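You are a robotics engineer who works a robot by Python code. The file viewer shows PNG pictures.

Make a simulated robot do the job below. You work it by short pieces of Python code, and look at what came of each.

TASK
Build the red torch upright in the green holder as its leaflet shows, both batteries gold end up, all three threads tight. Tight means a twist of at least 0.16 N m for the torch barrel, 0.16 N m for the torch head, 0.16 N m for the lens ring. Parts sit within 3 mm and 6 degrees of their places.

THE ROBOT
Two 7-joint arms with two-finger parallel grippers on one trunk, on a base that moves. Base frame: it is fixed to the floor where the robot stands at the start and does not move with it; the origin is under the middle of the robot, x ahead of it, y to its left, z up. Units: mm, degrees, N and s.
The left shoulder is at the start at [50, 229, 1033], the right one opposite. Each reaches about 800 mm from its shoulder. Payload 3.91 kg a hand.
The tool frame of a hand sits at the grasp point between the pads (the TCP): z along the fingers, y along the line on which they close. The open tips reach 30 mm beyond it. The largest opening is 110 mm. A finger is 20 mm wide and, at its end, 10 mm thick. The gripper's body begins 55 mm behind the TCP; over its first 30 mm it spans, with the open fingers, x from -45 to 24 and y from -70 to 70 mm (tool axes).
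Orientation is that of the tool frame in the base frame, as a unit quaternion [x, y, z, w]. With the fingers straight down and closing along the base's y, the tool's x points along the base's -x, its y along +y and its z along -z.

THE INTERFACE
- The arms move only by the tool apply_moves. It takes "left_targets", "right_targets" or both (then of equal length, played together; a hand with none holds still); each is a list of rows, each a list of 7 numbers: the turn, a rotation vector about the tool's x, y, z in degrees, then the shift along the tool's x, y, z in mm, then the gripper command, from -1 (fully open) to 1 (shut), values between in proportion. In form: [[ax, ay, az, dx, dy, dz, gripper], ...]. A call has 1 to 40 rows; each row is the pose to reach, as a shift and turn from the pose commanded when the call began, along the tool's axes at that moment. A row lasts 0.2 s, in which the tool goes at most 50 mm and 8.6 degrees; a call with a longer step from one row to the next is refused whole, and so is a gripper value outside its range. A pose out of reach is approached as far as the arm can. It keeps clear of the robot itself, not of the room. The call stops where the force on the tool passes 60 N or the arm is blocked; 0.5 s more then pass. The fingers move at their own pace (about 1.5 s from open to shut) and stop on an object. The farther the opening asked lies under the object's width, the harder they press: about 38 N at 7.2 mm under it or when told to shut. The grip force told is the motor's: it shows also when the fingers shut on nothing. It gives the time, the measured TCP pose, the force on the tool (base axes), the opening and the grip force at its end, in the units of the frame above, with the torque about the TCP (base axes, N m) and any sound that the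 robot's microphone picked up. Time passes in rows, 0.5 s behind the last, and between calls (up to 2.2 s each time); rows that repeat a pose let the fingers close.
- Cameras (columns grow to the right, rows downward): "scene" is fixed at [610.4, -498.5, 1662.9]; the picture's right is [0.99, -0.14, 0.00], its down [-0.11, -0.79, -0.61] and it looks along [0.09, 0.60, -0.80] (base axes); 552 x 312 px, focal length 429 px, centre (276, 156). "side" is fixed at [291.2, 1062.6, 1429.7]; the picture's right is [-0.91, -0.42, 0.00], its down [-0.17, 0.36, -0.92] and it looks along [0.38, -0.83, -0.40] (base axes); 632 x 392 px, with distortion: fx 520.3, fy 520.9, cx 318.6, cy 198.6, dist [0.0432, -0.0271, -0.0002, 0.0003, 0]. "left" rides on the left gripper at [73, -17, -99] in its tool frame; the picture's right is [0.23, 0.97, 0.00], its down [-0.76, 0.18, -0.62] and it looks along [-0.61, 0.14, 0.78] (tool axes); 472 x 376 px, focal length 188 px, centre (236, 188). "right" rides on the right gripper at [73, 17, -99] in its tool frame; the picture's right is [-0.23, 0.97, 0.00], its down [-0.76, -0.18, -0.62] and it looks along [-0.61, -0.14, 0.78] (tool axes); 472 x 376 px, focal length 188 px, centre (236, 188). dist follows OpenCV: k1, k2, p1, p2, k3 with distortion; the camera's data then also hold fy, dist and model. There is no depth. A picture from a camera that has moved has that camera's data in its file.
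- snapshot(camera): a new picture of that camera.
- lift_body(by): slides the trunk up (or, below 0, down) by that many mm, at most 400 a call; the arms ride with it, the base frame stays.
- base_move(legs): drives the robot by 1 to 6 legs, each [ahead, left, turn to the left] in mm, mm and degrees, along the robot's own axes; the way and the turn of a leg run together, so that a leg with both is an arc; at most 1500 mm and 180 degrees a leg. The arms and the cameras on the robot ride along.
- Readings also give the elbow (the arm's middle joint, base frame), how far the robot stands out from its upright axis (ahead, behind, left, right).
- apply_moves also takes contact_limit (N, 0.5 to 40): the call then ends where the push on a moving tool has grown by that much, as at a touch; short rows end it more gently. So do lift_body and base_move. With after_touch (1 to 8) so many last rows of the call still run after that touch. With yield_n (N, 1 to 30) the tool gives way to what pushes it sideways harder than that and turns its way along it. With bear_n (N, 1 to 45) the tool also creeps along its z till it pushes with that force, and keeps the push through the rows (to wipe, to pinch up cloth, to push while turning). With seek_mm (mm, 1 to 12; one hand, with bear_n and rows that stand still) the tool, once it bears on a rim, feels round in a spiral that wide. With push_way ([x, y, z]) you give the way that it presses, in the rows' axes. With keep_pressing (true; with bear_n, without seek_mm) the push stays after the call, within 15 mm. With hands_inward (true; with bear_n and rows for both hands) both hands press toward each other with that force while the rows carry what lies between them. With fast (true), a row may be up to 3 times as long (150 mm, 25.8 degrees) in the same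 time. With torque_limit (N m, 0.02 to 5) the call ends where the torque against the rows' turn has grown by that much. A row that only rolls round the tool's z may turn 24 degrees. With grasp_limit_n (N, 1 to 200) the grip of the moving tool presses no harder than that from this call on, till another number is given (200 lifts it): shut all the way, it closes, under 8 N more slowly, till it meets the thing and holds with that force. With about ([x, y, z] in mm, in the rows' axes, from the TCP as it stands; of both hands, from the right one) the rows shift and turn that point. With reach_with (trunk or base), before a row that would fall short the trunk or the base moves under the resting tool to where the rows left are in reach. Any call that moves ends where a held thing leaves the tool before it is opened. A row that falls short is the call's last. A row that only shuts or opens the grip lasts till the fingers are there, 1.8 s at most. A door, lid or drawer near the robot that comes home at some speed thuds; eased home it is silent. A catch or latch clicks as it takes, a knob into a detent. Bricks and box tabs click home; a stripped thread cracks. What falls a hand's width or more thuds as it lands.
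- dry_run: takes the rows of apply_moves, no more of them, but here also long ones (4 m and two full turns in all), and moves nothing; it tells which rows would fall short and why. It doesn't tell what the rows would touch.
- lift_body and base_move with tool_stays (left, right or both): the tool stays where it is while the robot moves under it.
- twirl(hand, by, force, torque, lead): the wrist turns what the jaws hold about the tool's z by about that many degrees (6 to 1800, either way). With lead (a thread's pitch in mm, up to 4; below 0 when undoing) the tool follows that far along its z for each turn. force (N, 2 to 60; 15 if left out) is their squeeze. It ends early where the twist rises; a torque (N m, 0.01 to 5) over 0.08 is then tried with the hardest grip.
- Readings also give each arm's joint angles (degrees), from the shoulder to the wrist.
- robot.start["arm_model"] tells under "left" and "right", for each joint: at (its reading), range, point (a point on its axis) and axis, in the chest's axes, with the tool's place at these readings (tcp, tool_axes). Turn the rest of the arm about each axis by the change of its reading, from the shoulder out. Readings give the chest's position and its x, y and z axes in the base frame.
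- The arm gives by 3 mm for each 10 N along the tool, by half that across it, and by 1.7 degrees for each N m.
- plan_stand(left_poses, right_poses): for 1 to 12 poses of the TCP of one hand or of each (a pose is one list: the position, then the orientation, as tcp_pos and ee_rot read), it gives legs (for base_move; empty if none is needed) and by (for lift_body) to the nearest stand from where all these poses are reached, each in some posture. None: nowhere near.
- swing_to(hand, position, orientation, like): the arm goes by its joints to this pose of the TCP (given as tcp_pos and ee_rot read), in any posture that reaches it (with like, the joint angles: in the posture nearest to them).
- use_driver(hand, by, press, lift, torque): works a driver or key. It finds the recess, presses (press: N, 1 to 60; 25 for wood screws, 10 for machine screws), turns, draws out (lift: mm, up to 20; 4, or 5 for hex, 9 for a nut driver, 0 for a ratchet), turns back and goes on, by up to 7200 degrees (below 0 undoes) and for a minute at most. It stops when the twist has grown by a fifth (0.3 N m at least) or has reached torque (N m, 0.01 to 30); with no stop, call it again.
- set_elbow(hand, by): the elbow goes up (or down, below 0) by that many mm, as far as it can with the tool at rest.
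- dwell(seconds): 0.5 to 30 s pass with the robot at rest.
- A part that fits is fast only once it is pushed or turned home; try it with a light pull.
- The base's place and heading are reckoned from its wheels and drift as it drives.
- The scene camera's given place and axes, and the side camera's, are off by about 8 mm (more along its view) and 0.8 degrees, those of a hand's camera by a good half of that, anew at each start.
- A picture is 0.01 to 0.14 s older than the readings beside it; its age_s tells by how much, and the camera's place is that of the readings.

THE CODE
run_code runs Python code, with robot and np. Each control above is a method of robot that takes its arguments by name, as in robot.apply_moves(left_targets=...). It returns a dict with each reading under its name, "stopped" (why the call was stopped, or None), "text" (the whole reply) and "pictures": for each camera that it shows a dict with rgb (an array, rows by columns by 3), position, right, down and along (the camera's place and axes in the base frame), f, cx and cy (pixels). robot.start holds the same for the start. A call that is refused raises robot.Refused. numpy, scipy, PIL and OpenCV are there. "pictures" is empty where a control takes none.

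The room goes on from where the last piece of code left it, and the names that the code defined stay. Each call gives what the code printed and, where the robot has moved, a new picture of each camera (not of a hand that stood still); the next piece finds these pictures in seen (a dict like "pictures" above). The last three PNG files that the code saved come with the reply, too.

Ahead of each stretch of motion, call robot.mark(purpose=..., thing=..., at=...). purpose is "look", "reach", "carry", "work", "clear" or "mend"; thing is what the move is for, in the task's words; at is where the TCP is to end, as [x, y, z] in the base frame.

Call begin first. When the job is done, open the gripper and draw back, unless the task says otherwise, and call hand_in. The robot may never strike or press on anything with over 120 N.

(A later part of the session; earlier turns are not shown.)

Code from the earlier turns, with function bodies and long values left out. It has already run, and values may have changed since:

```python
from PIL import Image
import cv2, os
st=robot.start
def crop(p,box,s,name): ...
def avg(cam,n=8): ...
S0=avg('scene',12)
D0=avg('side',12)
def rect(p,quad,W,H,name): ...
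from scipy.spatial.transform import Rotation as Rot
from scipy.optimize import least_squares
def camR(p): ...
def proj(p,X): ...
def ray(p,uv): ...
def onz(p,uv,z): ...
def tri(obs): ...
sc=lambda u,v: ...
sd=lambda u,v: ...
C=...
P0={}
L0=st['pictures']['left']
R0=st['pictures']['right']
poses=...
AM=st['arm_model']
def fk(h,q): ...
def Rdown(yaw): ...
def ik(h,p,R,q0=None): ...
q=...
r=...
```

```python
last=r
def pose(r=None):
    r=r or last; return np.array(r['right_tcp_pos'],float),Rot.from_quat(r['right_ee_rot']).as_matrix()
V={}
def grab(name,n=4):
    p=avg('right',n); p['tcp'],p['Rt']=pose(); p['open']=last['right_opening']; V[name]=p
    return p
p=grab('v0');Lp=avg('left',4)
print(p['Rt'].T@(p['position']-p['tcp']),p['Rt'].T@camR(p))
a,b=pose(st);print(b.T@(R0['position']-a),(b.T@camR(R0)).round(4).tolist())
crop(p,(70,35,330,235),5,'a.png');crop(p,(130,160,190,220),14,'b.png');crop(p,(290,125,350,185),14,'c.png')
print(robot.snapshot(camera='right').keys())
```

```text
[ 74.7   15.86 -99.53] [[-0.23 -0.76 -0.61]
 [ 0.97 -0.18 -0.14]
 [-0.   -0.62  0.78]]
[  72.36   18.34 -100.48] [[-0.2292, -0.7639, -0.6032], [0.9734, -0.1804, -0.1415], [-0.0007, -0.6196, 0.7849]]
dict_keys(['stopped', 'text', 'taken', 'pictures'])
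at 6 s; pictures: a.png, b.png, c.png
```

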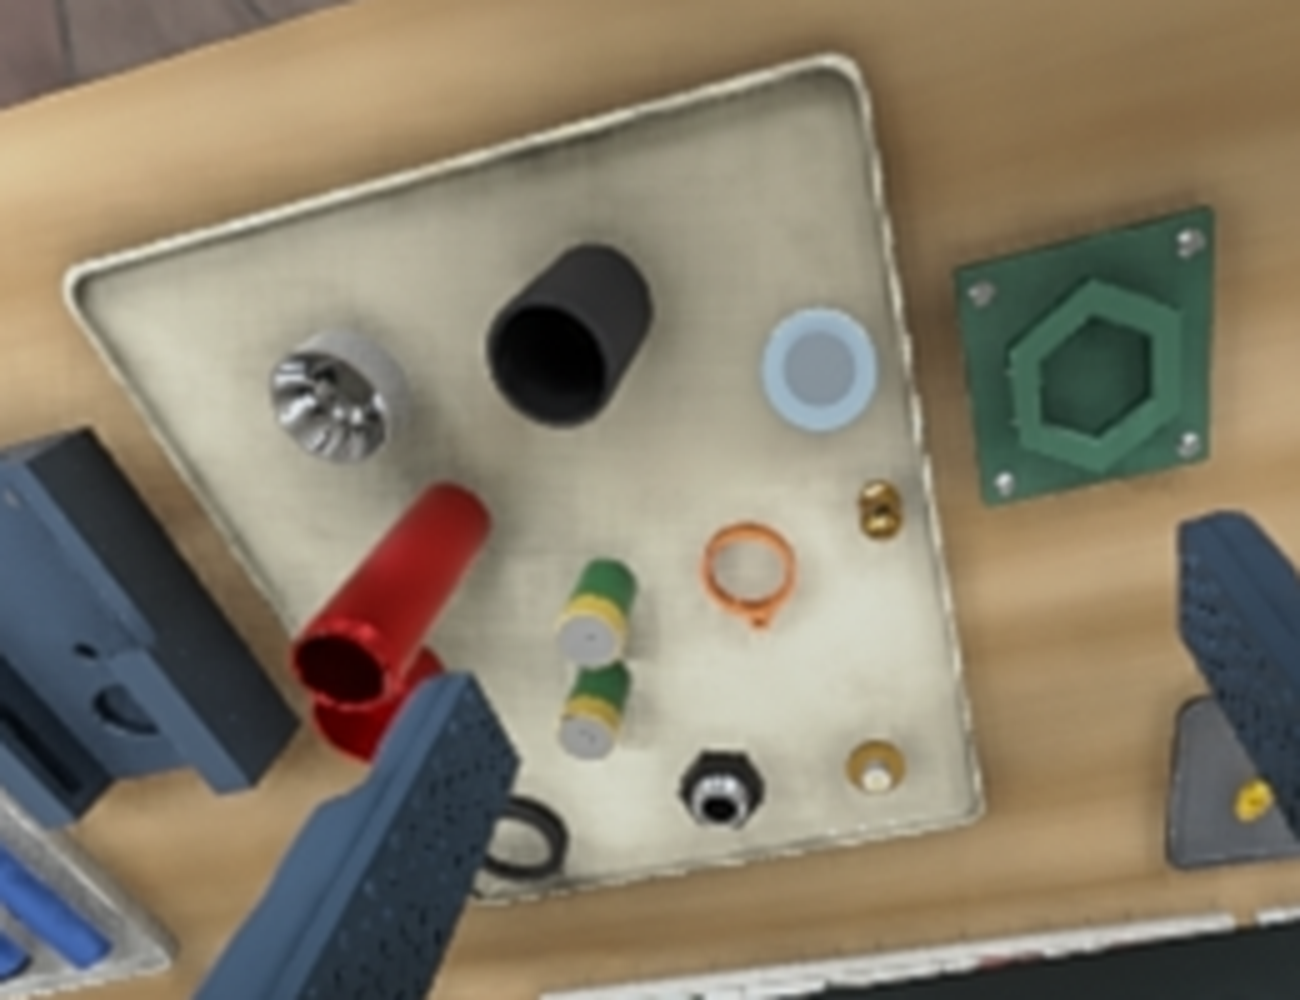

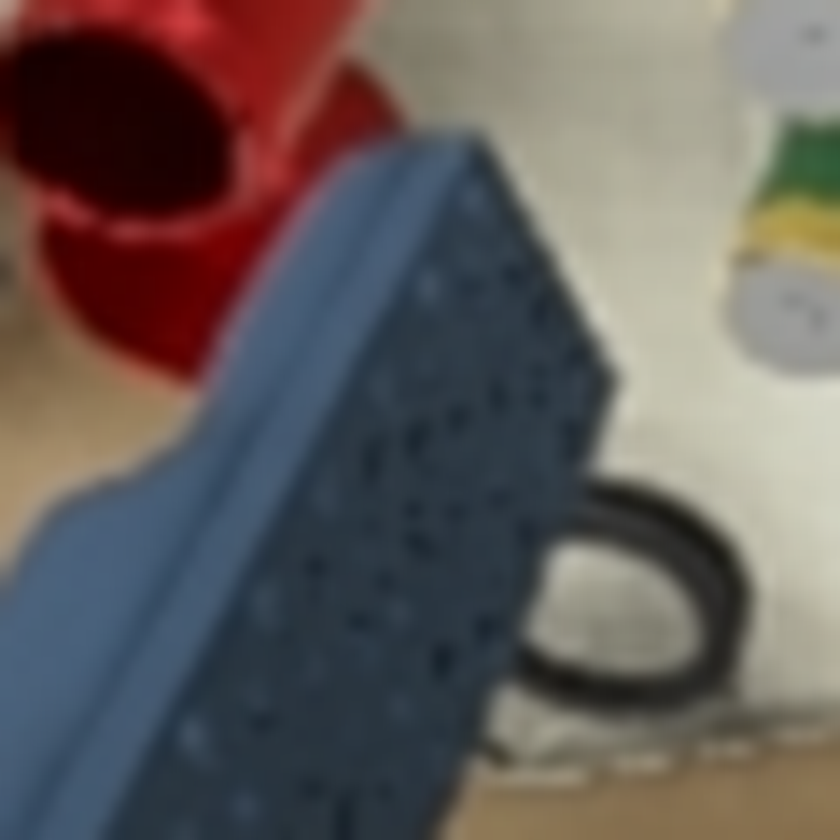

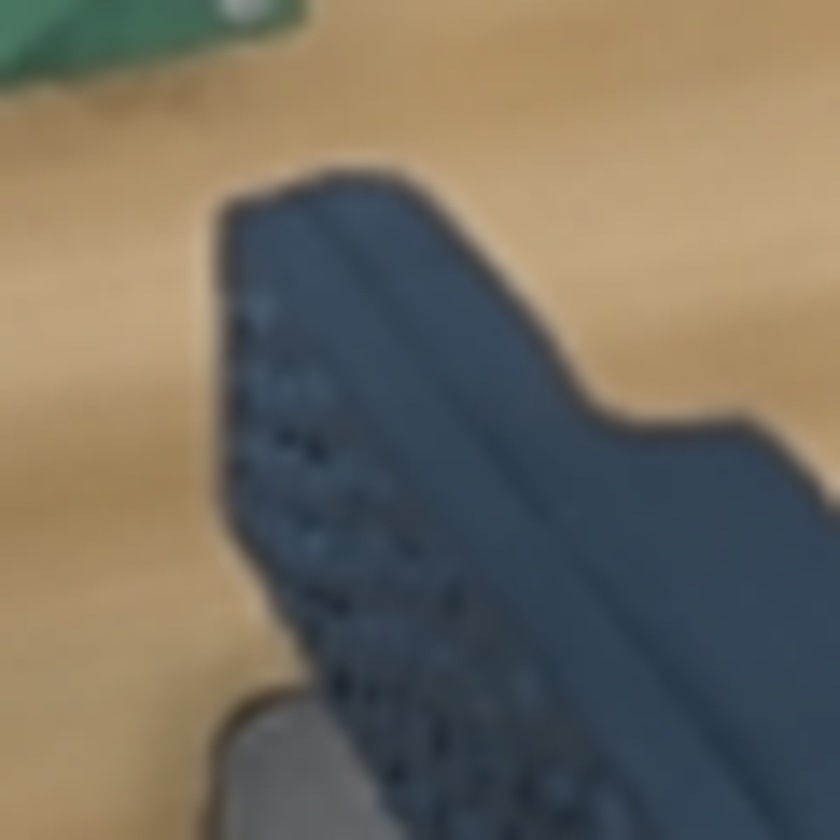

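```python
print(seen['right']['position'],seen['right']['along'].tolist())
for i in range(3):
    s=robot.snapshot(camera='right');print(s['taken'],s['pictures']['right']['position'],s['pictures']['right']['along'].tolist())
for i in range(3):
    r=robot.dwell(seconds=0.5);s=robot.snapshot(camera='right');print(r['time_s'],r['right_tcp_pos'],r['right_ee_rot'],r['right_joint angles'],r['chest position'],r['right_force'],s['pictures']['right']['position'],s['pictures']['right']['along'].tolist())
last=r
```

```text
[ 645.9   90.6 1157.3] [0.605, -0.151, -0.7818]
 [ 645.9   90.6 1157.3] [0.605, -0.151, -0.7818]
 [ 645.9   90.6 1157.3] [0.605, -0.151, -0.7818]
 [ 645.9   90.6 1157.3] [0.605, -0.151, -0.7818]
6.6 [720.4, 73.1, 1057.9] [0.009, 1.0, -0.001, 0.0] [86.1, 45.7, -76.1, 131.5, -84.6, 100.1, -94.1] [400.6, 222.5, 1204.3] [0.1, -0.1, 0.2] [ 645.9   90.5 1157.4] [0.6051, -0.1509, -0.7817]
7.1 [720.4, 73.1, 1057.9] [0.009, 1.0, -0.001, 0.0] [86.1, 45.7, -76.1, 131.5, -84.6, 100.1, -94.1] [400.6, 222.5, 1204.3] [0.4, -0.1, 0.3] [ 645.9   90.5 1157.4] [0.6051, -0.1509, -0.7817]
7.6 [720.4, 73.1, 1057.9] [0.009, 1.0, -0.001, 0.0] [86.1, 45.7, -76.1, 131.5, -84.6, 100.1, -94.1] [400.6, 222.5, 1204.3] [-0.6, -0.2, 0.2] [ 645.9   90.5 1157.4] [0.6051, -0.1509, -0.7817]
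at 8 s; pictures: scene, side
```

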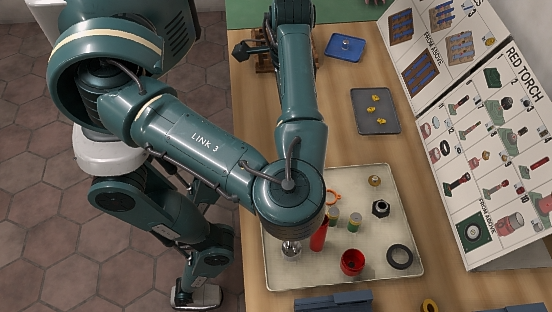

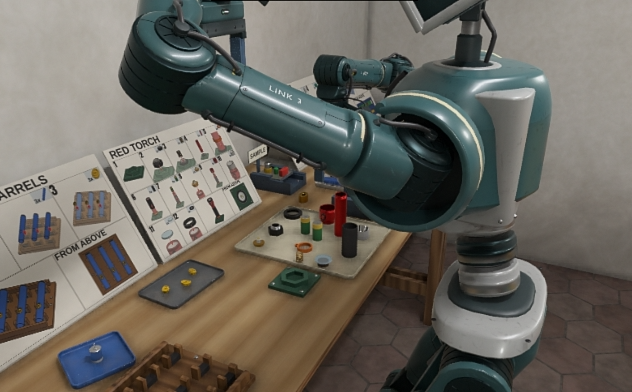

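```python
CT0=np.array([73.3,17.2,-99.3])
_r=np.array([-17.15,73.2,0]);_r/=np.linalg.norm(_r);_a=np.array([-0.606,-0.142,0.7827]);_a-=_r*(_a@_r);_a/=np.linalg.norm(_a)
CR0=np.c_[_r,np.cross(_a,_r),_a];print(CR0.round(4).tolist())
def mkcam(P,R,ct=None,cr=None,rgb=None):
    ct=CT if ct is None else ct; cr=CR if cr is None else cr
    M=R@cr;return dict(position=P+R@ct,right=M[:,0],down=M[:,1],along=M[:,2],f=188.3,cx=236.,cy=188.,rgb=rgb)
tips=np.array([[10,-55,30],[-10,-55,30],[10,55,30],[-10,55,30]],float)
tuv=np.array([[164.1,169.1],[174.4,187.1],[305.5,139.5],[305.5,161.4]])
print(proj(mkcam(np.zeros(3),np.eye(3),CT0,CR0),tips)-tuv)
s=least_squares(lambda x:(proj(mkcam(np.zeros(3),np.eye(3),CT0+x,CR0),tips)-tuv).ravel(),np.zeros(3));print(s.x,s.fun)
CT=CT0+s.x;CR=CR0.copy()
Pc=np.array([720.0,73.3,1057.6]);Rc=Rdown(-1.0)
c=mkcam(Pc,Rc)
h0=lambda u,v:(70+u/5,35+v/5)
H={'s1':(1190,242),'s2':(1188,445),'s3':(1005,485),'s4':(981,293),'hex':(1096,378),'lens':(820,371),'spring':(880,520),'lamp':(876,778),'oring':(749,571),'cap':(717,808),'sleeve':(549,364),'bat1':(590,640),'bat2':(587,738),'barrel':(341,668),'refl':(330,406),'ring':(520,842)}
for k,uv in H.items():
    X=onz(c,h0(*uv),P0[k][2]);print(k,X,X-P0[k])
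```

```text
[[-0.2281, -0.7621, -0.606], [0.9736, -0.1785, -0.142], [0.0, -0.6224, 0.7827]]
[[ 1.69 -5.42]
 [ 1.95 -3.88]
 [ 2.4  -6.21]
 [ 2.32 -3.96]]
[2.84 2.32 1.89] [-0.06 -0.63  0.29  0.49 -0.16 -0.73 -0.03  0.97]
s1 [732.79 198.51 792.34] [ 6.19 -8.21  0.  ]
s2 [804.66 197.03 791.39] [ 4.51 -7.01  0.  ]
s3 [803.75 126.08 790.28] [ 5.95 -5.56  0.  ]
s4 [731.33 127.07 791.45] [ 6.21 -7.59  0.  ]
hex [767.12 162.36 801.2 ] [ 3.72 -5.69  0.  ]
lens [741.21  65.88 797.84] [ 4.83 -4.61  0.  ]
spring [798.33  75.34 807.54] [ 3.63 -4.6   0.  ]
lamp [930.16  44.89 801.35] [-0.33 -2.05  0.  ]
oring [814.26  15.74 791.37] [ 3.72 -2.92  0.  ]
cap [927.01 -34.85 804.57] [ 3.89 -3.9   0.  ]
sleeve [702.05  -6.44 862.39] [ 5.93 -5.65  0.  ]
bat1 [809.25 -46.14 830.59] [ 5.27 -1.88  0.  ]
bat2 [854.86 -67.27 829.73] [ 5.02 -2.64  0.  ]
barrel [764.52 -98.22 899.01] [ 5.13 -3.43  0.  ]
refl [ 706.91 -108.4   807.35] [ 6.02 -4.15  0.  ]
ring [ 934.46 -147.77  791.82] [2.99 2.89 0.  ]
at 8 s; pictures: none, as the robot has not moved
```

```python
def ortho(c,ctr,z,half=40,s=10,name=None,gain=1.0,gamma=1.0,circles=(),grid=10):
    # top view: picture right = +x, up = +y
    n=int(2*half*s);g=(np.arange(n)+.5)/s-half
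    X,Y=np.meshgrid(ctr[0]+g,ctr[1]-g);uv=proj(c,np.c_[X.ravel(),Y.ravel(),np.full(X.size,z)])-.5
    im=cv2.remap(c['rgb'],uv[:,0].reshape(n,n).astype('f4'),uv[:,1].reshape(n,n).astype('f4'),cv2.INTER_CUBIC)
    im=np.clip(255*(im/255.)**gamma*gain,0,255).astype(np.uint8)
    if grid:
        for a in np.arange(-(half//grid)*grid,half+1,grid):
            for b in np.arange(-(half//grid)*grid,half+1,grid):
                cv2.drawMarker(im,(int((a+half)*s),int((b+half)*s)),(0,255,255),cv2.MARKER_CROSS,14 if a==b==0 else 4,1)
    for (x,y,rr) in circles:
        for t in np.arange(0,6.283,.13): cv2.circle(im,(int((x+rr*np.cos(t)-ctr[0]+half)*s),int((ctr[1]-y-rr*np.sin(t)+half)*s)),1,(255,0,255),-1)
    if name: Image.fromarray(im).save(name)
    return im
def sheet(ims,name,cols=None):
    cols=cols or len(ims);h=max(i.shape[0] for i in ims);w=max(i.shape[1] for i in ims)
    o=np.zeros((h*((len(ims)+cols-1)//cols),w*cols,3),np.uint8)
    for k,i in enumerate(ims): o[k//cols*h:k//cols*h+i.shape[0],k%cols*w:k%cols*w+i.shape[1]]=i
    Image.fromarray(o).save(name)
V['v0']['Pc'],V['v0']['Rc']=Pc.copy(),Rc.copy()
c=mkcam(Pc,Rc,rgb=V['v0']['rgb'])
sheet([ortho(S0,P0['cap'],797,40,7,gamma=.6),ortho(S0,P0['hex'],801,40,7),ortho(c,(927,-35),797,40,7,gamma=.6),ortho(c,(767,162),801,40,7)],'a.png',2)
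```

```text
at 8 s; pictures: a.png
```

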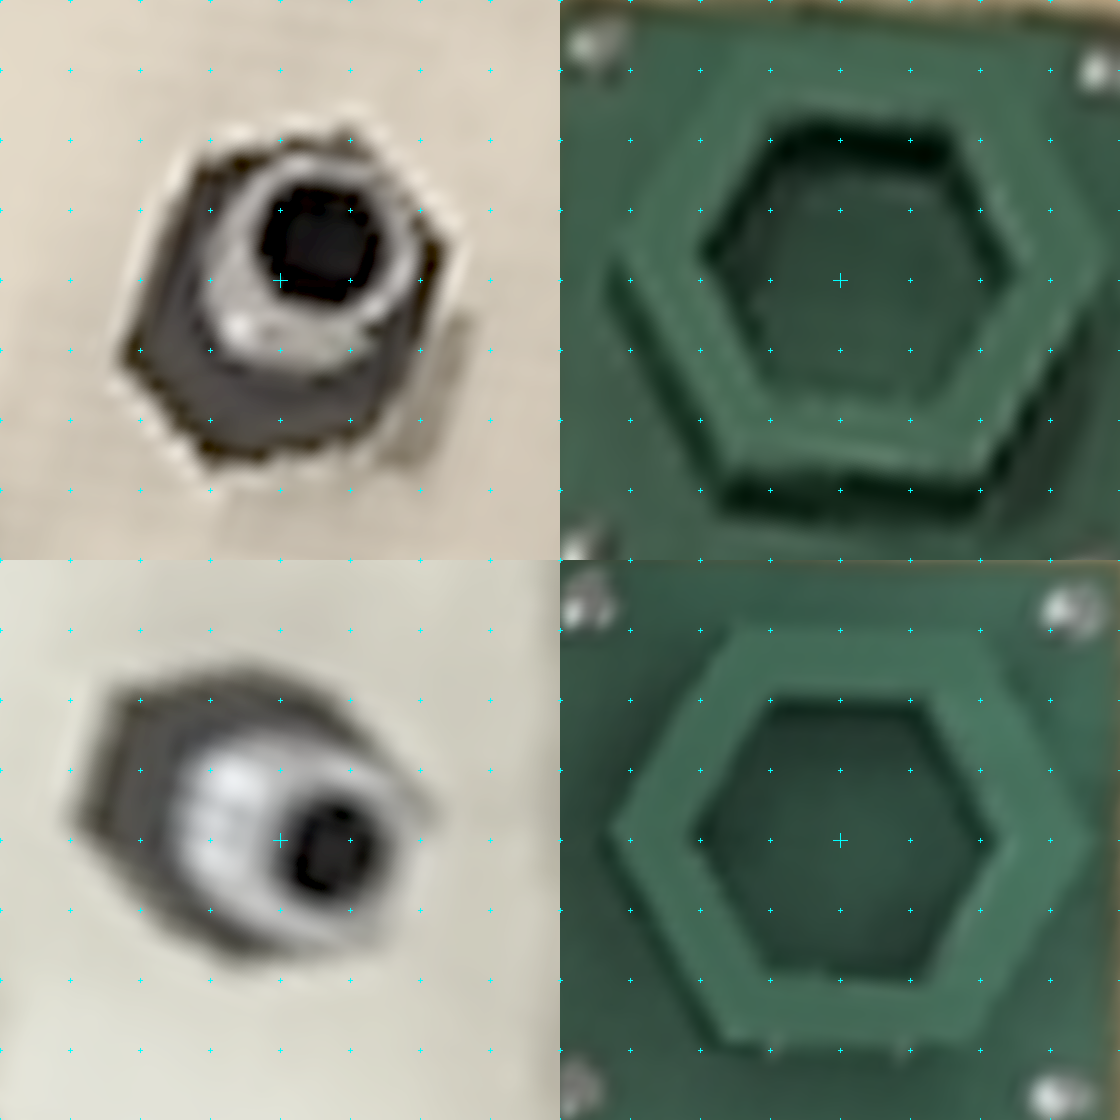

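```python
LOG=[]; Gc=-1.0
gw=lambda w:float(np.clip(1-2*w/110.,-1,1))
def yawof(R): return np.degrees(np.arctan2(-R[0,1],R[1,1]))
def plan(wps,R1=None,g=None,v=220.,w=36.,rad=35.,rot=(0,1),gat=0.,nmin=2):
    pts=[Pc.copy()]+[np.array(a,float) for a in wps];path=[pts[0]]
    for i in range(1,len(pts)-1):
        a,b,c=pts[i-1],pts[i],pts[i+1];la=np.linalg.norm(a-b);lc=np.linalg.norm(c-b)
        A=b+(a-b)/la*min(rad,la*.5);B=b+(c-b)/lc*min(rad,lc*.5)
        path+=[(1-t)**2*A+2*t*(1-t)*b+t*t*B for t in np.linspace(0,1,12)]
    path=np.array(path+[pts[-1]]);s=np.r_[0,np.cumsum(np.linalg.norm(np.diff(path,axis=0),axis=1)+1e-9)]
    R1=Rc if R1 is None else R1;rv=Rot.from_matrix(Rc.T@R1).as_rotvec(degrees=True)
    for n in range(nmin,200):
        t=np.arange(1,n+1)/n;a=min(.5,2.5/n)
        u=np.where(t<a,t*t/(2*a),np.where(t>1-a,1-a-(1-t)**2/(2*a),t-a/2))/(1-a)
        P=np.c_[[np.interp(u*s[-1],s,path[:,k]) for k in range(3)]].T;ur=np.clip((u-rot[0])/(rot[1]-rot[0]),0,1)
        if np.diff(np.r_[0,u]).max()*s[-1]<=v*.2 and np.diff(np.r_[0,ur]).max()*np.linalg.norm(rv)<=w*.2: break
    g=Gc if g is None else g
    return [list(map(float,np.r_[rv*ur[i],Rc.T@(P[i]-Pc),g if u[i]>=gat else Gc])) for i in range(n)]
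def show(r):
    P,R=pose(r)
    print('t',r['time_s'],'stop:',r['stopped'],'| cmd',Pc,round(yawof(Rc),1),'| read',P,round(yawof(R),1),'tilt',np.degrees(R[:2,2]),'F',r['right_force'],'M',r['right_moment'],'open',r['right_opening'],'grip',r['right_finger_force'],'q',r['right_joint angles'])
    for l in r['text'].split('\n'):
        if not l.startswith(('left_','right_','time_s','trunk','robot x','stands out','chest')): print('   >',l)
def run(rows,**kw):
    global Pc,Rc,Gc,last
    r=robot.apply_moves(right_targets=rows,**kw);last=r;e=np.array(rows[-1]);P,R=pose(r)
    P1=Pc+Rc@e[3:6];R1=Rc@Rot.from_rotvec(e[:3],degrees=True).as_matrix();Gc=e[6]
    if r['stopped'] or 'bear_n' in kw or 'yield_n' in kw:
        if np.linalg.norm((P1-Pc)[:2])<1 and 'seek_mm' not in kw and 'yield_n' not in kw: P1=np.r_[P1[:2],P[2]]
        else: P1=P
        if np.linalg.norm(e[:3])>.5 and r['stopped']: R1=Rot.from_euler('z',yawof(R)-yawof(R1),degrees=True).as_matrix()@R1
    Pc,Rc=P1,R1;LOG.append((Pc.copy(),Rc.copy(),r));show(r);return r
def go(wps,yaw=None,op=None,g=None,opts={},**kw):
    return run(plan(wps,None if yaw is None else Rdown(yaw),gw(op) if op is not None else g,**kw),**opts)
def grab(name,n=4):
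    p=avg('right',n);p['tcp'],p['Rt']=pose();p['open']=last['right_opening'];p['Pc'],p['Rc']=Pc.copy(),Rc.copy();p['r']=last;V[name]=p;return p
def cam(name): p=V[name];return mkcam(p['Pc'],p['Rc'],rgb=p['rgb'])
rows=plan([[915,-28,930],[926,-34,875]],Rdown(13),gw(62))
d=robot.dry_run(right_targets=rows);print(len(rows),d['text'])
robot.mark(purpose='reach',thing='tail cap',at=[926,-34,875])
run(rows);grab('v1')
sheet([ortho(cam('v1'),(927,-35),797,40,10,gamma=.6)],'a.png');crop(V['v1'],(0,0,472,280),3,'b.png')
```

```text
10 every row is in reach
t 9.9 stop: None | cmd [926. -34. 875.] 13.0 | read [926.  -33.1 875.6] 13.1 tilt [-0.2  -0.25] F [0.6, -0.1, 0.6] M [-0.04, 0.02, 0.04] open 61.7 grip 0.1 q [70.5, 40.1, -84.5, 77.7, -103.0, 80.2, -156.0]
   > right joints allow a turn about the tool's z of: [330.0, -10.0]
at 10 s; pictures: scene, right, side, a.png, b.png
```

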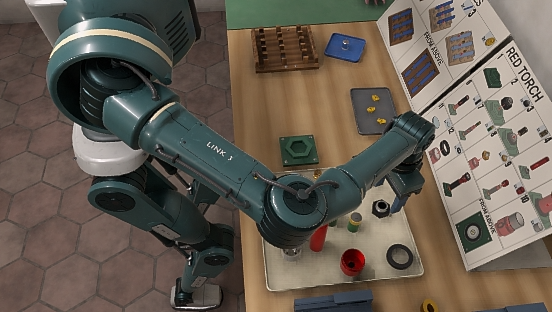

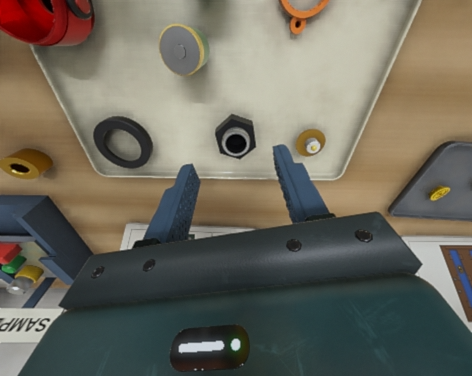

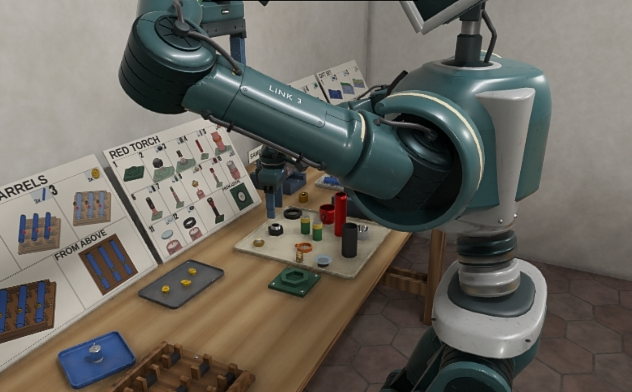

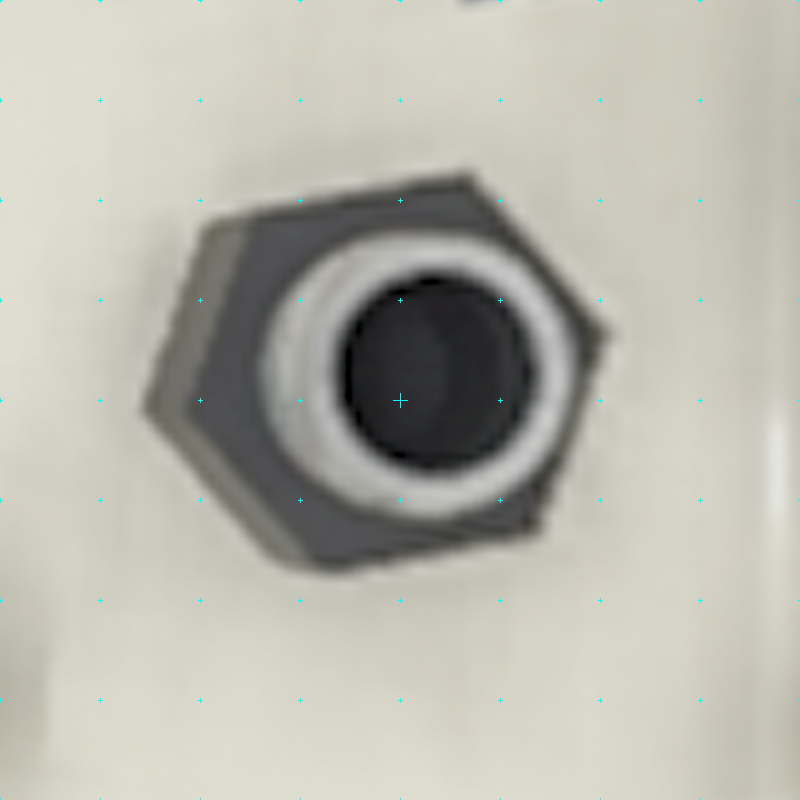

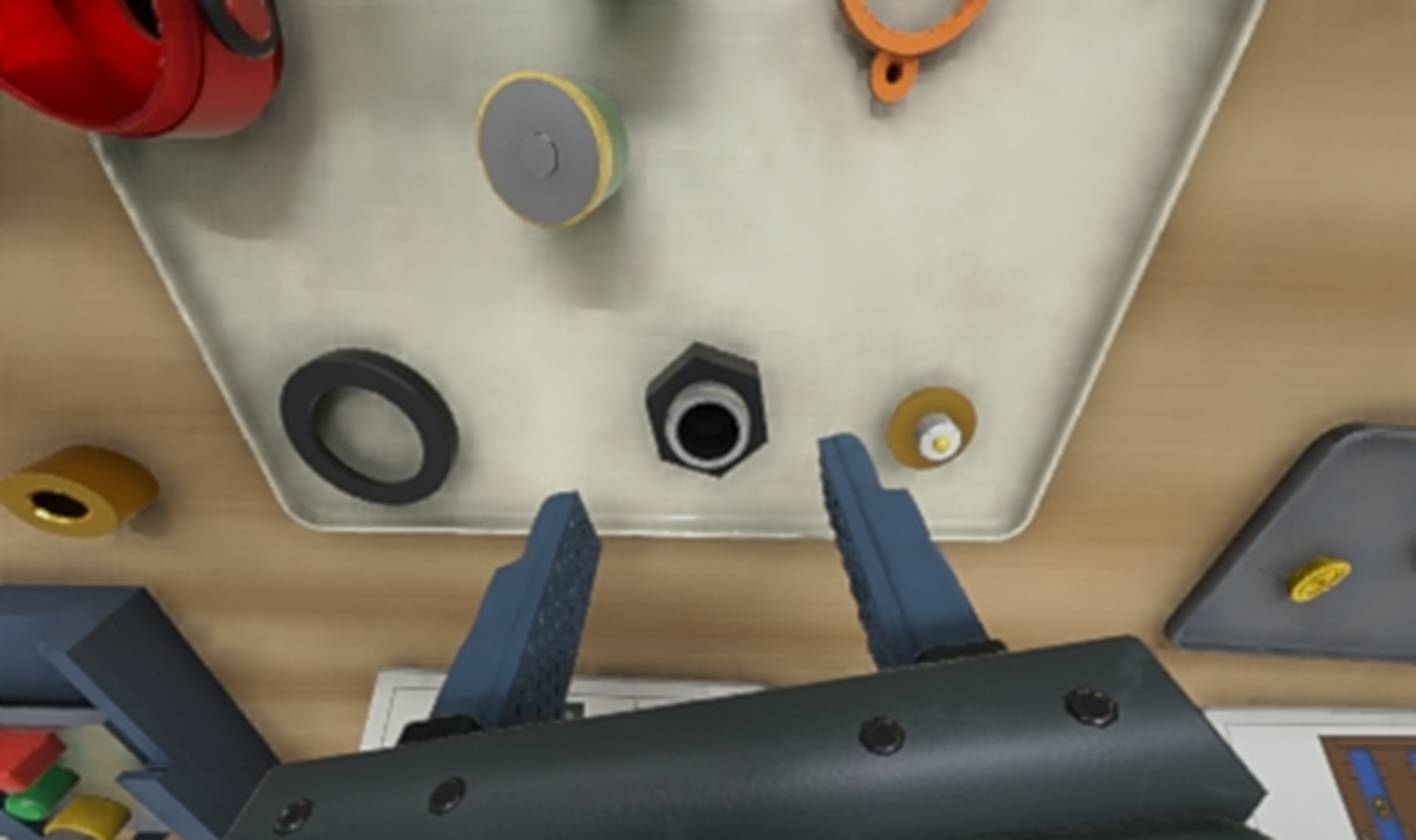

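```python
from scipy.ndimage import map_coordinates, gaussian_filter1d
def samp(c,X):
    uv=proj(c,X.reshape(-1,3))-.5;im=c['rgb'].astype(float)
    return np.stack([map_coordinates(im[...,k],[uv[:,1],uv[:,0]],order=3,mode='nearest') for k in range(3)],-1).reshape(X.shape)
def fitc(c,x,y,z,r,w=3.,pol=0,arcs=((0,360),),ch=None,fixr=False,it=3):
    # pol +1: brighter outside; -1: darker outside; 0: any colour step
    th=np.radians(np.concatenate([np.arange(a,b,4) for a,b in arcs]))
    for k in range(it):
        d=np.linspace(-w,w,61);X=np.stack([x+np.outer(np.cos(th),r+d),y+np.outer(np.sin(th),r+d),np.full((len(th),61),z)],-1)
        I=samp(c,X);G=np.gradient(I,axis=1)
        g=np.linalg.norm(G,axis=2) if pol==0 else pol*(G@np.array(ch if ch is not None else [.3,.59,.11]))
        j=g.argmax(1);ok=(j>0)&(j<60);E=X[np.arange(len(th)),j][ok,:2]
        s=least_squares(lambda p:np.hypot(E[:,0]-p[0],E[:,1]-p[1])-(r if fixr else p[2]),[x,y,r],loss='cauchy',f_scale=.3)
        x,y=s.x[:2];r=r if fixr else s.x[2];w=max(w*.6,1.2)
    return np.array([x,y,z,r,np.median(abs(s.fun)),ok.mean()])
c0,c1=cam('v0'),cam('v1')
F={}
F['caphole','v1']=fitc(c1,930.5,-32.2,797,10,pol=1)
F['caphole','v0']=fitc(c0,934,-36,797,8.5,pol=1)
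F['capboss','v1']=fitc(c1,930.5,-32.2,797,14,pol=-1,arcs=((-85,85),),w=2)
for k,uv,z,r in [('bat2',(546/3,150/3),830,13),('lampd',(932/3,428/3),790,15.5),('ringin',(366/3,434/3),795,17)]:
    X=onz(c1,uv,z);F[k,'v1']=fitc(c1,X[0],X[1],z,r,w=2)
for k,uv,z,r in [('bat2',h0(587,735),830,13),('lampd',h0(876,767),790,15.5),('lens',h0(820,371),798,20),('oring',h0(749,571),791,20),('bat1',h0(590,637),830,13)]:
    X=onz(c0,uv,z);F[k,'v0']=fitc(c0,X[0],X[1],z,r,w=2)
ims=[]
for (k,v),f in F.items():
    print(k,v,f);ims.append(ortho(cam(v),f[:2],f[2],30,6,gamma=.7,circles=[(f[0],f[1],f[3])]))
sheet(ims,'a.png',4)
crop(V['v1'],(165,135,305,200),10,'b.png');crop(Lp,(0,0,190,130),7,'c.png')
```

```text
caphole v1 [930.7  -32.34 797.    10.52   0.08   1.  ]
caphole v0 [934.4  -36.68 797.     9.02   0.35   1.  ]
capboss v1 [930.11 -32.36 797.    13.87   0.07   1.  ]
bat2 v1 [853.91 -65.16 830.    13.24   0.28   0.94]
lampd v1 [933.37  45.1  790.    15.31   0.27   1.  ]
ringin v1 [ 932.6  -147.25  795.     16.81    0.26    0.78]
bat2 v0 [854.11 -67.32 830.    12.68   0.28   0.89]
lampd v0 [932.06  44.64 790.    14.92   0.27   0.74]
lens v0 [741.19  65.73 798.    20.98   0.2    1.  ]
oring v0 [813.07  16.35 791.    20.01   0.16   0.99]
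bat1 v0 [809.23 -46.94 830.    13.49   0.23   0.81]
at 10 s; pictures: a.png, b.png, c.png
```

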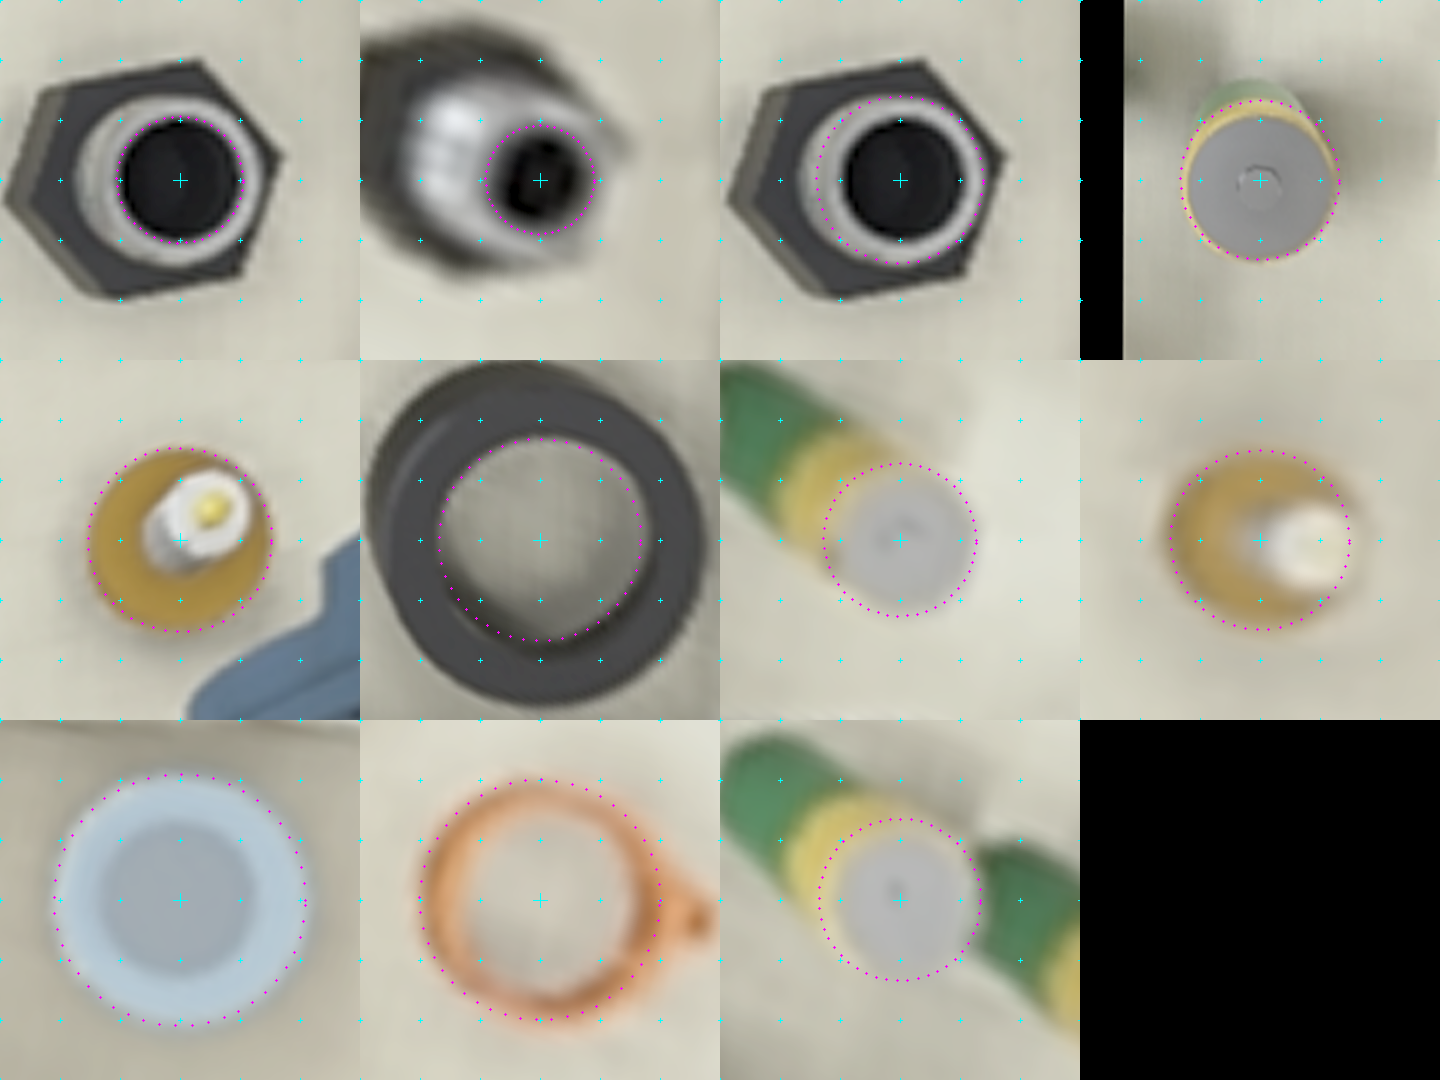

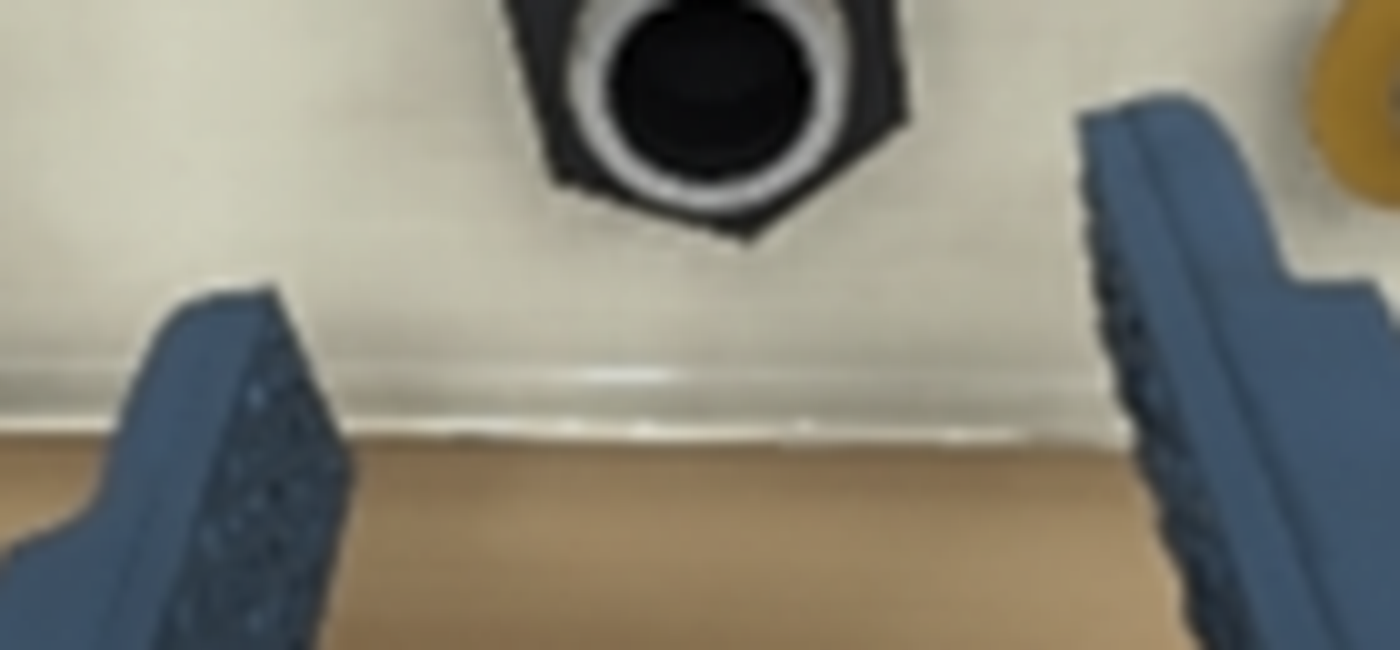

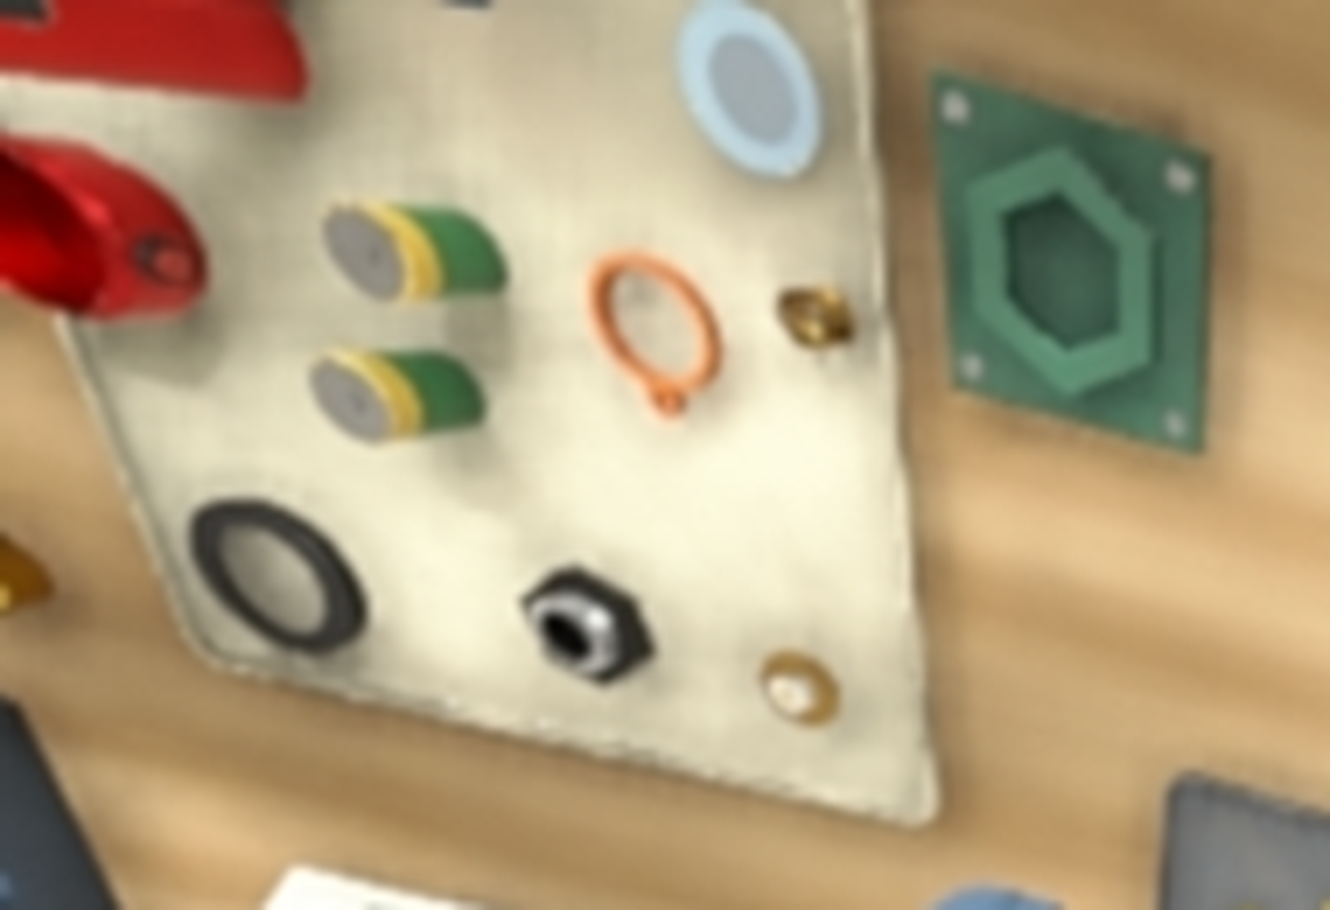

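```python
OBS=[] # name, view, uv, sigma
for k,(a,b) in C.items(): OBS+=[(k,'S',sc(*a),.4),(k,'D',sd(*b),.4)]
for k,uv in H.items():
    if k not in('bat1','bat2','ring'): OBS.append((k,'v0',h0(*uv),.4))
OBS+=[('bat1','v0',h0(590,638),.4),('bat2','v0',h0(587,737),.4)]
for k,uv in {'s1':(1180,176),'s2':(1176,424),'s3':(972,366),'s4':(955,107),'lens':(750,88),'oring':(651,322),'lamp':(789,692),'cap':(564,636),'bat1':(364,255),'bat2':(349,399),'ring':(274,576),'hex':(1062,272)}.items(): OBS.append((k,'L',(uv[0]/7,uv[1]/7),.5))
OBS+=[('cap','v1',proj(c1,F['caphole','v1'][:3])[0],.3),('bat2','v1',proj(c1,[853.9,-65.6,830])[0],.5),('lamp','v1',proj(c1,[933.37+4.8,45.1+4.6,790])[0],.5),('ring','v1',proj(c1,[933.6,-148.6,795])[0],.5)]
TIP=[(1,-55,(164.1,169.1)),(-1,-55,(174.4,187.1)),(1,55,(305.5,139.5)),(-1,55,(305.5,161.4)),(1,-30.85,(192.4,163.3)),(-1,-30.85,(200.7,181.3)),(1,30.85,(272.6,146.5))]
FIX={'S':S0,'D':D0,'L':Lp}
PTS={k:v+[5,-5,0] for k,v in P0.items()}
def vprior(v):
    p=V[v];R2=camR(p)@CR0.T;P2=p['position']-R2@CT0
    wts=[.5,.3,.2] if np.linalg.norm(p['Pc']-p['tcp'])<3 else [0,.6,.4]
    return np.average([p['Pc'],p['tcp'],P2],0,wts),Rot.from_matrix([p['Rc'],p['Rt'],R2]).mean([.2,.4,.4]).as_matrix()
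rv=lambda a:Rot.from_rotvec(a,degrees=True).as_matrix()
CAM={};VP={}
def BA(verbose=True):
    global CT,CR
    names=sorted({o[0] for o in OBS});vs=sorted({o[1] for o in OBS}-set(FIX));pri={v:vprior(v) for v in vs};allv=list(FIX)+vs
    by={v:[o for o in OBS if o[1]==v] for v in allv};idx={v:[names.index(o[0]) for o in by[v]] for v in allv}
    uv={v:np.array([o[2] for o in by[v]]) for v in allv};sg={v:np.array([[o[3]] for o in by[v]]) for v in allv}
    n0=8+6*len(allv)
    def un(x):
        ct=CT0+x[:3];cr=rv(x[3:6])@CR0;cs={}
        for i,v in enumerate(allv):
            d=x[8+6*i:14+6*i]
            if v in FIX: c=dict(FIX[v]);M=rv(d[3:])@camR(c);c.update(position=c['position']+d[:3],right=M[:,0],down=M[:,1],along=M[:,2])
            else: c=mkcam(pri[v][0]+d[:3],rv(d[3:])@pri[v][1],ct,cr,V[v]['rgb']);VP[v]=(pri[v][0]+d[:3],rv(d[3:])@pri[v][1])
            cs[v]=c
        return ct,cr,cs,x[n0:].reshape(-1,3)
    def f(x):
        ct,cr,cs,X=un(x);res=[x[:3]/3,x[3:6]/.35,[x[6]/1.,x[7]/.5]]
        for i,v in enumerate(allv):
            d=x[8+6*i:14+6*i];a,b={'S':(10,.8),'D':(10,.8),'L':(3,.4)}.get(v,(.4,.12));res+=[d[:3]/a,d[3:]/b,((proj(cs[v],X[idx[v]])-uv[v])/sg[v]).ravel()]
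        T=np.array([[t[0]*(10.5+x[6]),t[1],30+x[7]] for t in TIP]);res.append(((proj(mkcam(np.zeros(3),np.eye(3),ct,cr),T)-[t[2] for t in TIP])/.4).ravel())
        return np.concatenate(res)
    s=least_squares(f,np.r_[np.zeros(n0),np.ravel([PTS[k] for k in names])],loss='soft_l1',f_scale=1.5)
    CT,CR,cs,X=un(s.x);CAM.update(cs);sd_=np.sqrt(np.diag(np.linalg.inv(s.jac.T@s.jac)))
    for i,k in enumerate(names):
        PTS[k]=X[i]
        if verbose: print(k,X[i],sd_[n0+3*i:n0+3*i+3])
    print('cam',s.x[:8],sd_[:8],'rms',np.sqrt(np.mean(s.fun**2)))
    for i,v in enumerate(allv): print(v,s.x[8+6*i:14+6*i],np.abs(proj(cs[v],X[idx[v]])-uv[v]).max().round(2))
def cam(v): return CAM[v] if v in CAM else mkcam(*vprior(v),rgb=V[v]['rgb'])
BA()
```

```text
barrel [764.86 -97.15 899.26] [0.87 1.15 1.77]
bat1 [809.37 -46.   830.14] [0.83 0.93 1.77]
bat2 [854.27 -65.83 830.26] [0.55 0.65 1.67]
cap [926.93 -32.17 805.24] [0.93 0.54 1.81]
head [ 826.63 -156.7   825.56] [1.12 1.28 2.09]
hex [768.63 163.69 798.33] [0.95 0.98 2.  ]
lamp [933.59  45.94 799.41] [0.9  0.77 1.62]
lens [742.07  66.35 796.  ] [0.82 0.87 1.91]
oring [815.6   16.26 790.08] [0.86 0.87 1.87]
refl [ 707.47 -107.    807.69] [0.85 1.17 2.02]
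ring [ 935.05 -149.43  792.67] [1.03 1.14 1.81]
s1 [733.5  200.76 788.46] [0.96 1.1  2.05]
s2 [806.03 199.28 788.09] [1.04 1.08 2.01]
s3 [803.97 127.2  788.23] [0.97 0.93 1.94]
s4 [731.92 128.48 788.61] [0.88 0.96 2.04]
sleeve [702.61  -5.97 861.67] [0.75 0.94 1.96]
spring [799.83  76.15 805.68] [0.97 0.88 1.9 ]
cam [ 2.62  1.3   1.88 -0.3   0.   -0.16 -1.22 -0.15] [0.51 0.55 0.67 0.19 0.2  0.13 0.15 0.51] rms 0.536865348764649
S [  8.12   9.99 -16.97  -0.32  -0.24   0.49] 0.45
D [ 9.1   2.61  3.89  0.01  0.16 -0.12] 0.47
L [ 1.56  1.52 -3.69  0.54 -0.32  0.2 ] 0.79
v0 [-0.09  0.03  0.07 -0.    0.01  0.02] 0.43
v1 [ 0.04 -0.07 -0.01  0.02 -0.   -0.  ] 0.17
at 10 s; pictures: none, as the robot has not moved
```

```python
robot.mark(purpose='reach',thing='tail cap',at=[926.9,-32.4,821])
go([[926.9,-32.4,821]],yaw=10.6,op=52,v=120);grab('v2')
c2=cam('v2');f=fitc(c2,926.9,-32.2,805.2,10,pol=1);print(f, fitc(cam('v1'),926.9,-32.2,805.2,10,pol=1))
ortho(c2,(927,-32),797,40,10,'a.png',gamma=.6);crop(V['v2'],(0,0,472,280),3,'b.png')
```

```text
t 11.2 stop: None | cmd [926.9 -32.4 821. ] 10.6 | read [929.  -34.7 828.7] 10.4 tilt [ 0.31 -0.89] F [-1.8, -1.3, 18.8] M [-0.58, 0.05, -0.03] open 52.1 grip 0.3 q [66.6, 37.0, -86.0, 72.0, -105.8, 75.0, -154.9]
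   > right joints allow a turn about the tool's z of: [350.0, -10.0]
[927.61 -31.81 805.2    9.36   0.32   0.59] [926.96 -32.11 805.2   10.03   0.08   1.  ]
at 11 s; pictures: scene, right, side, a.png, b.png
```

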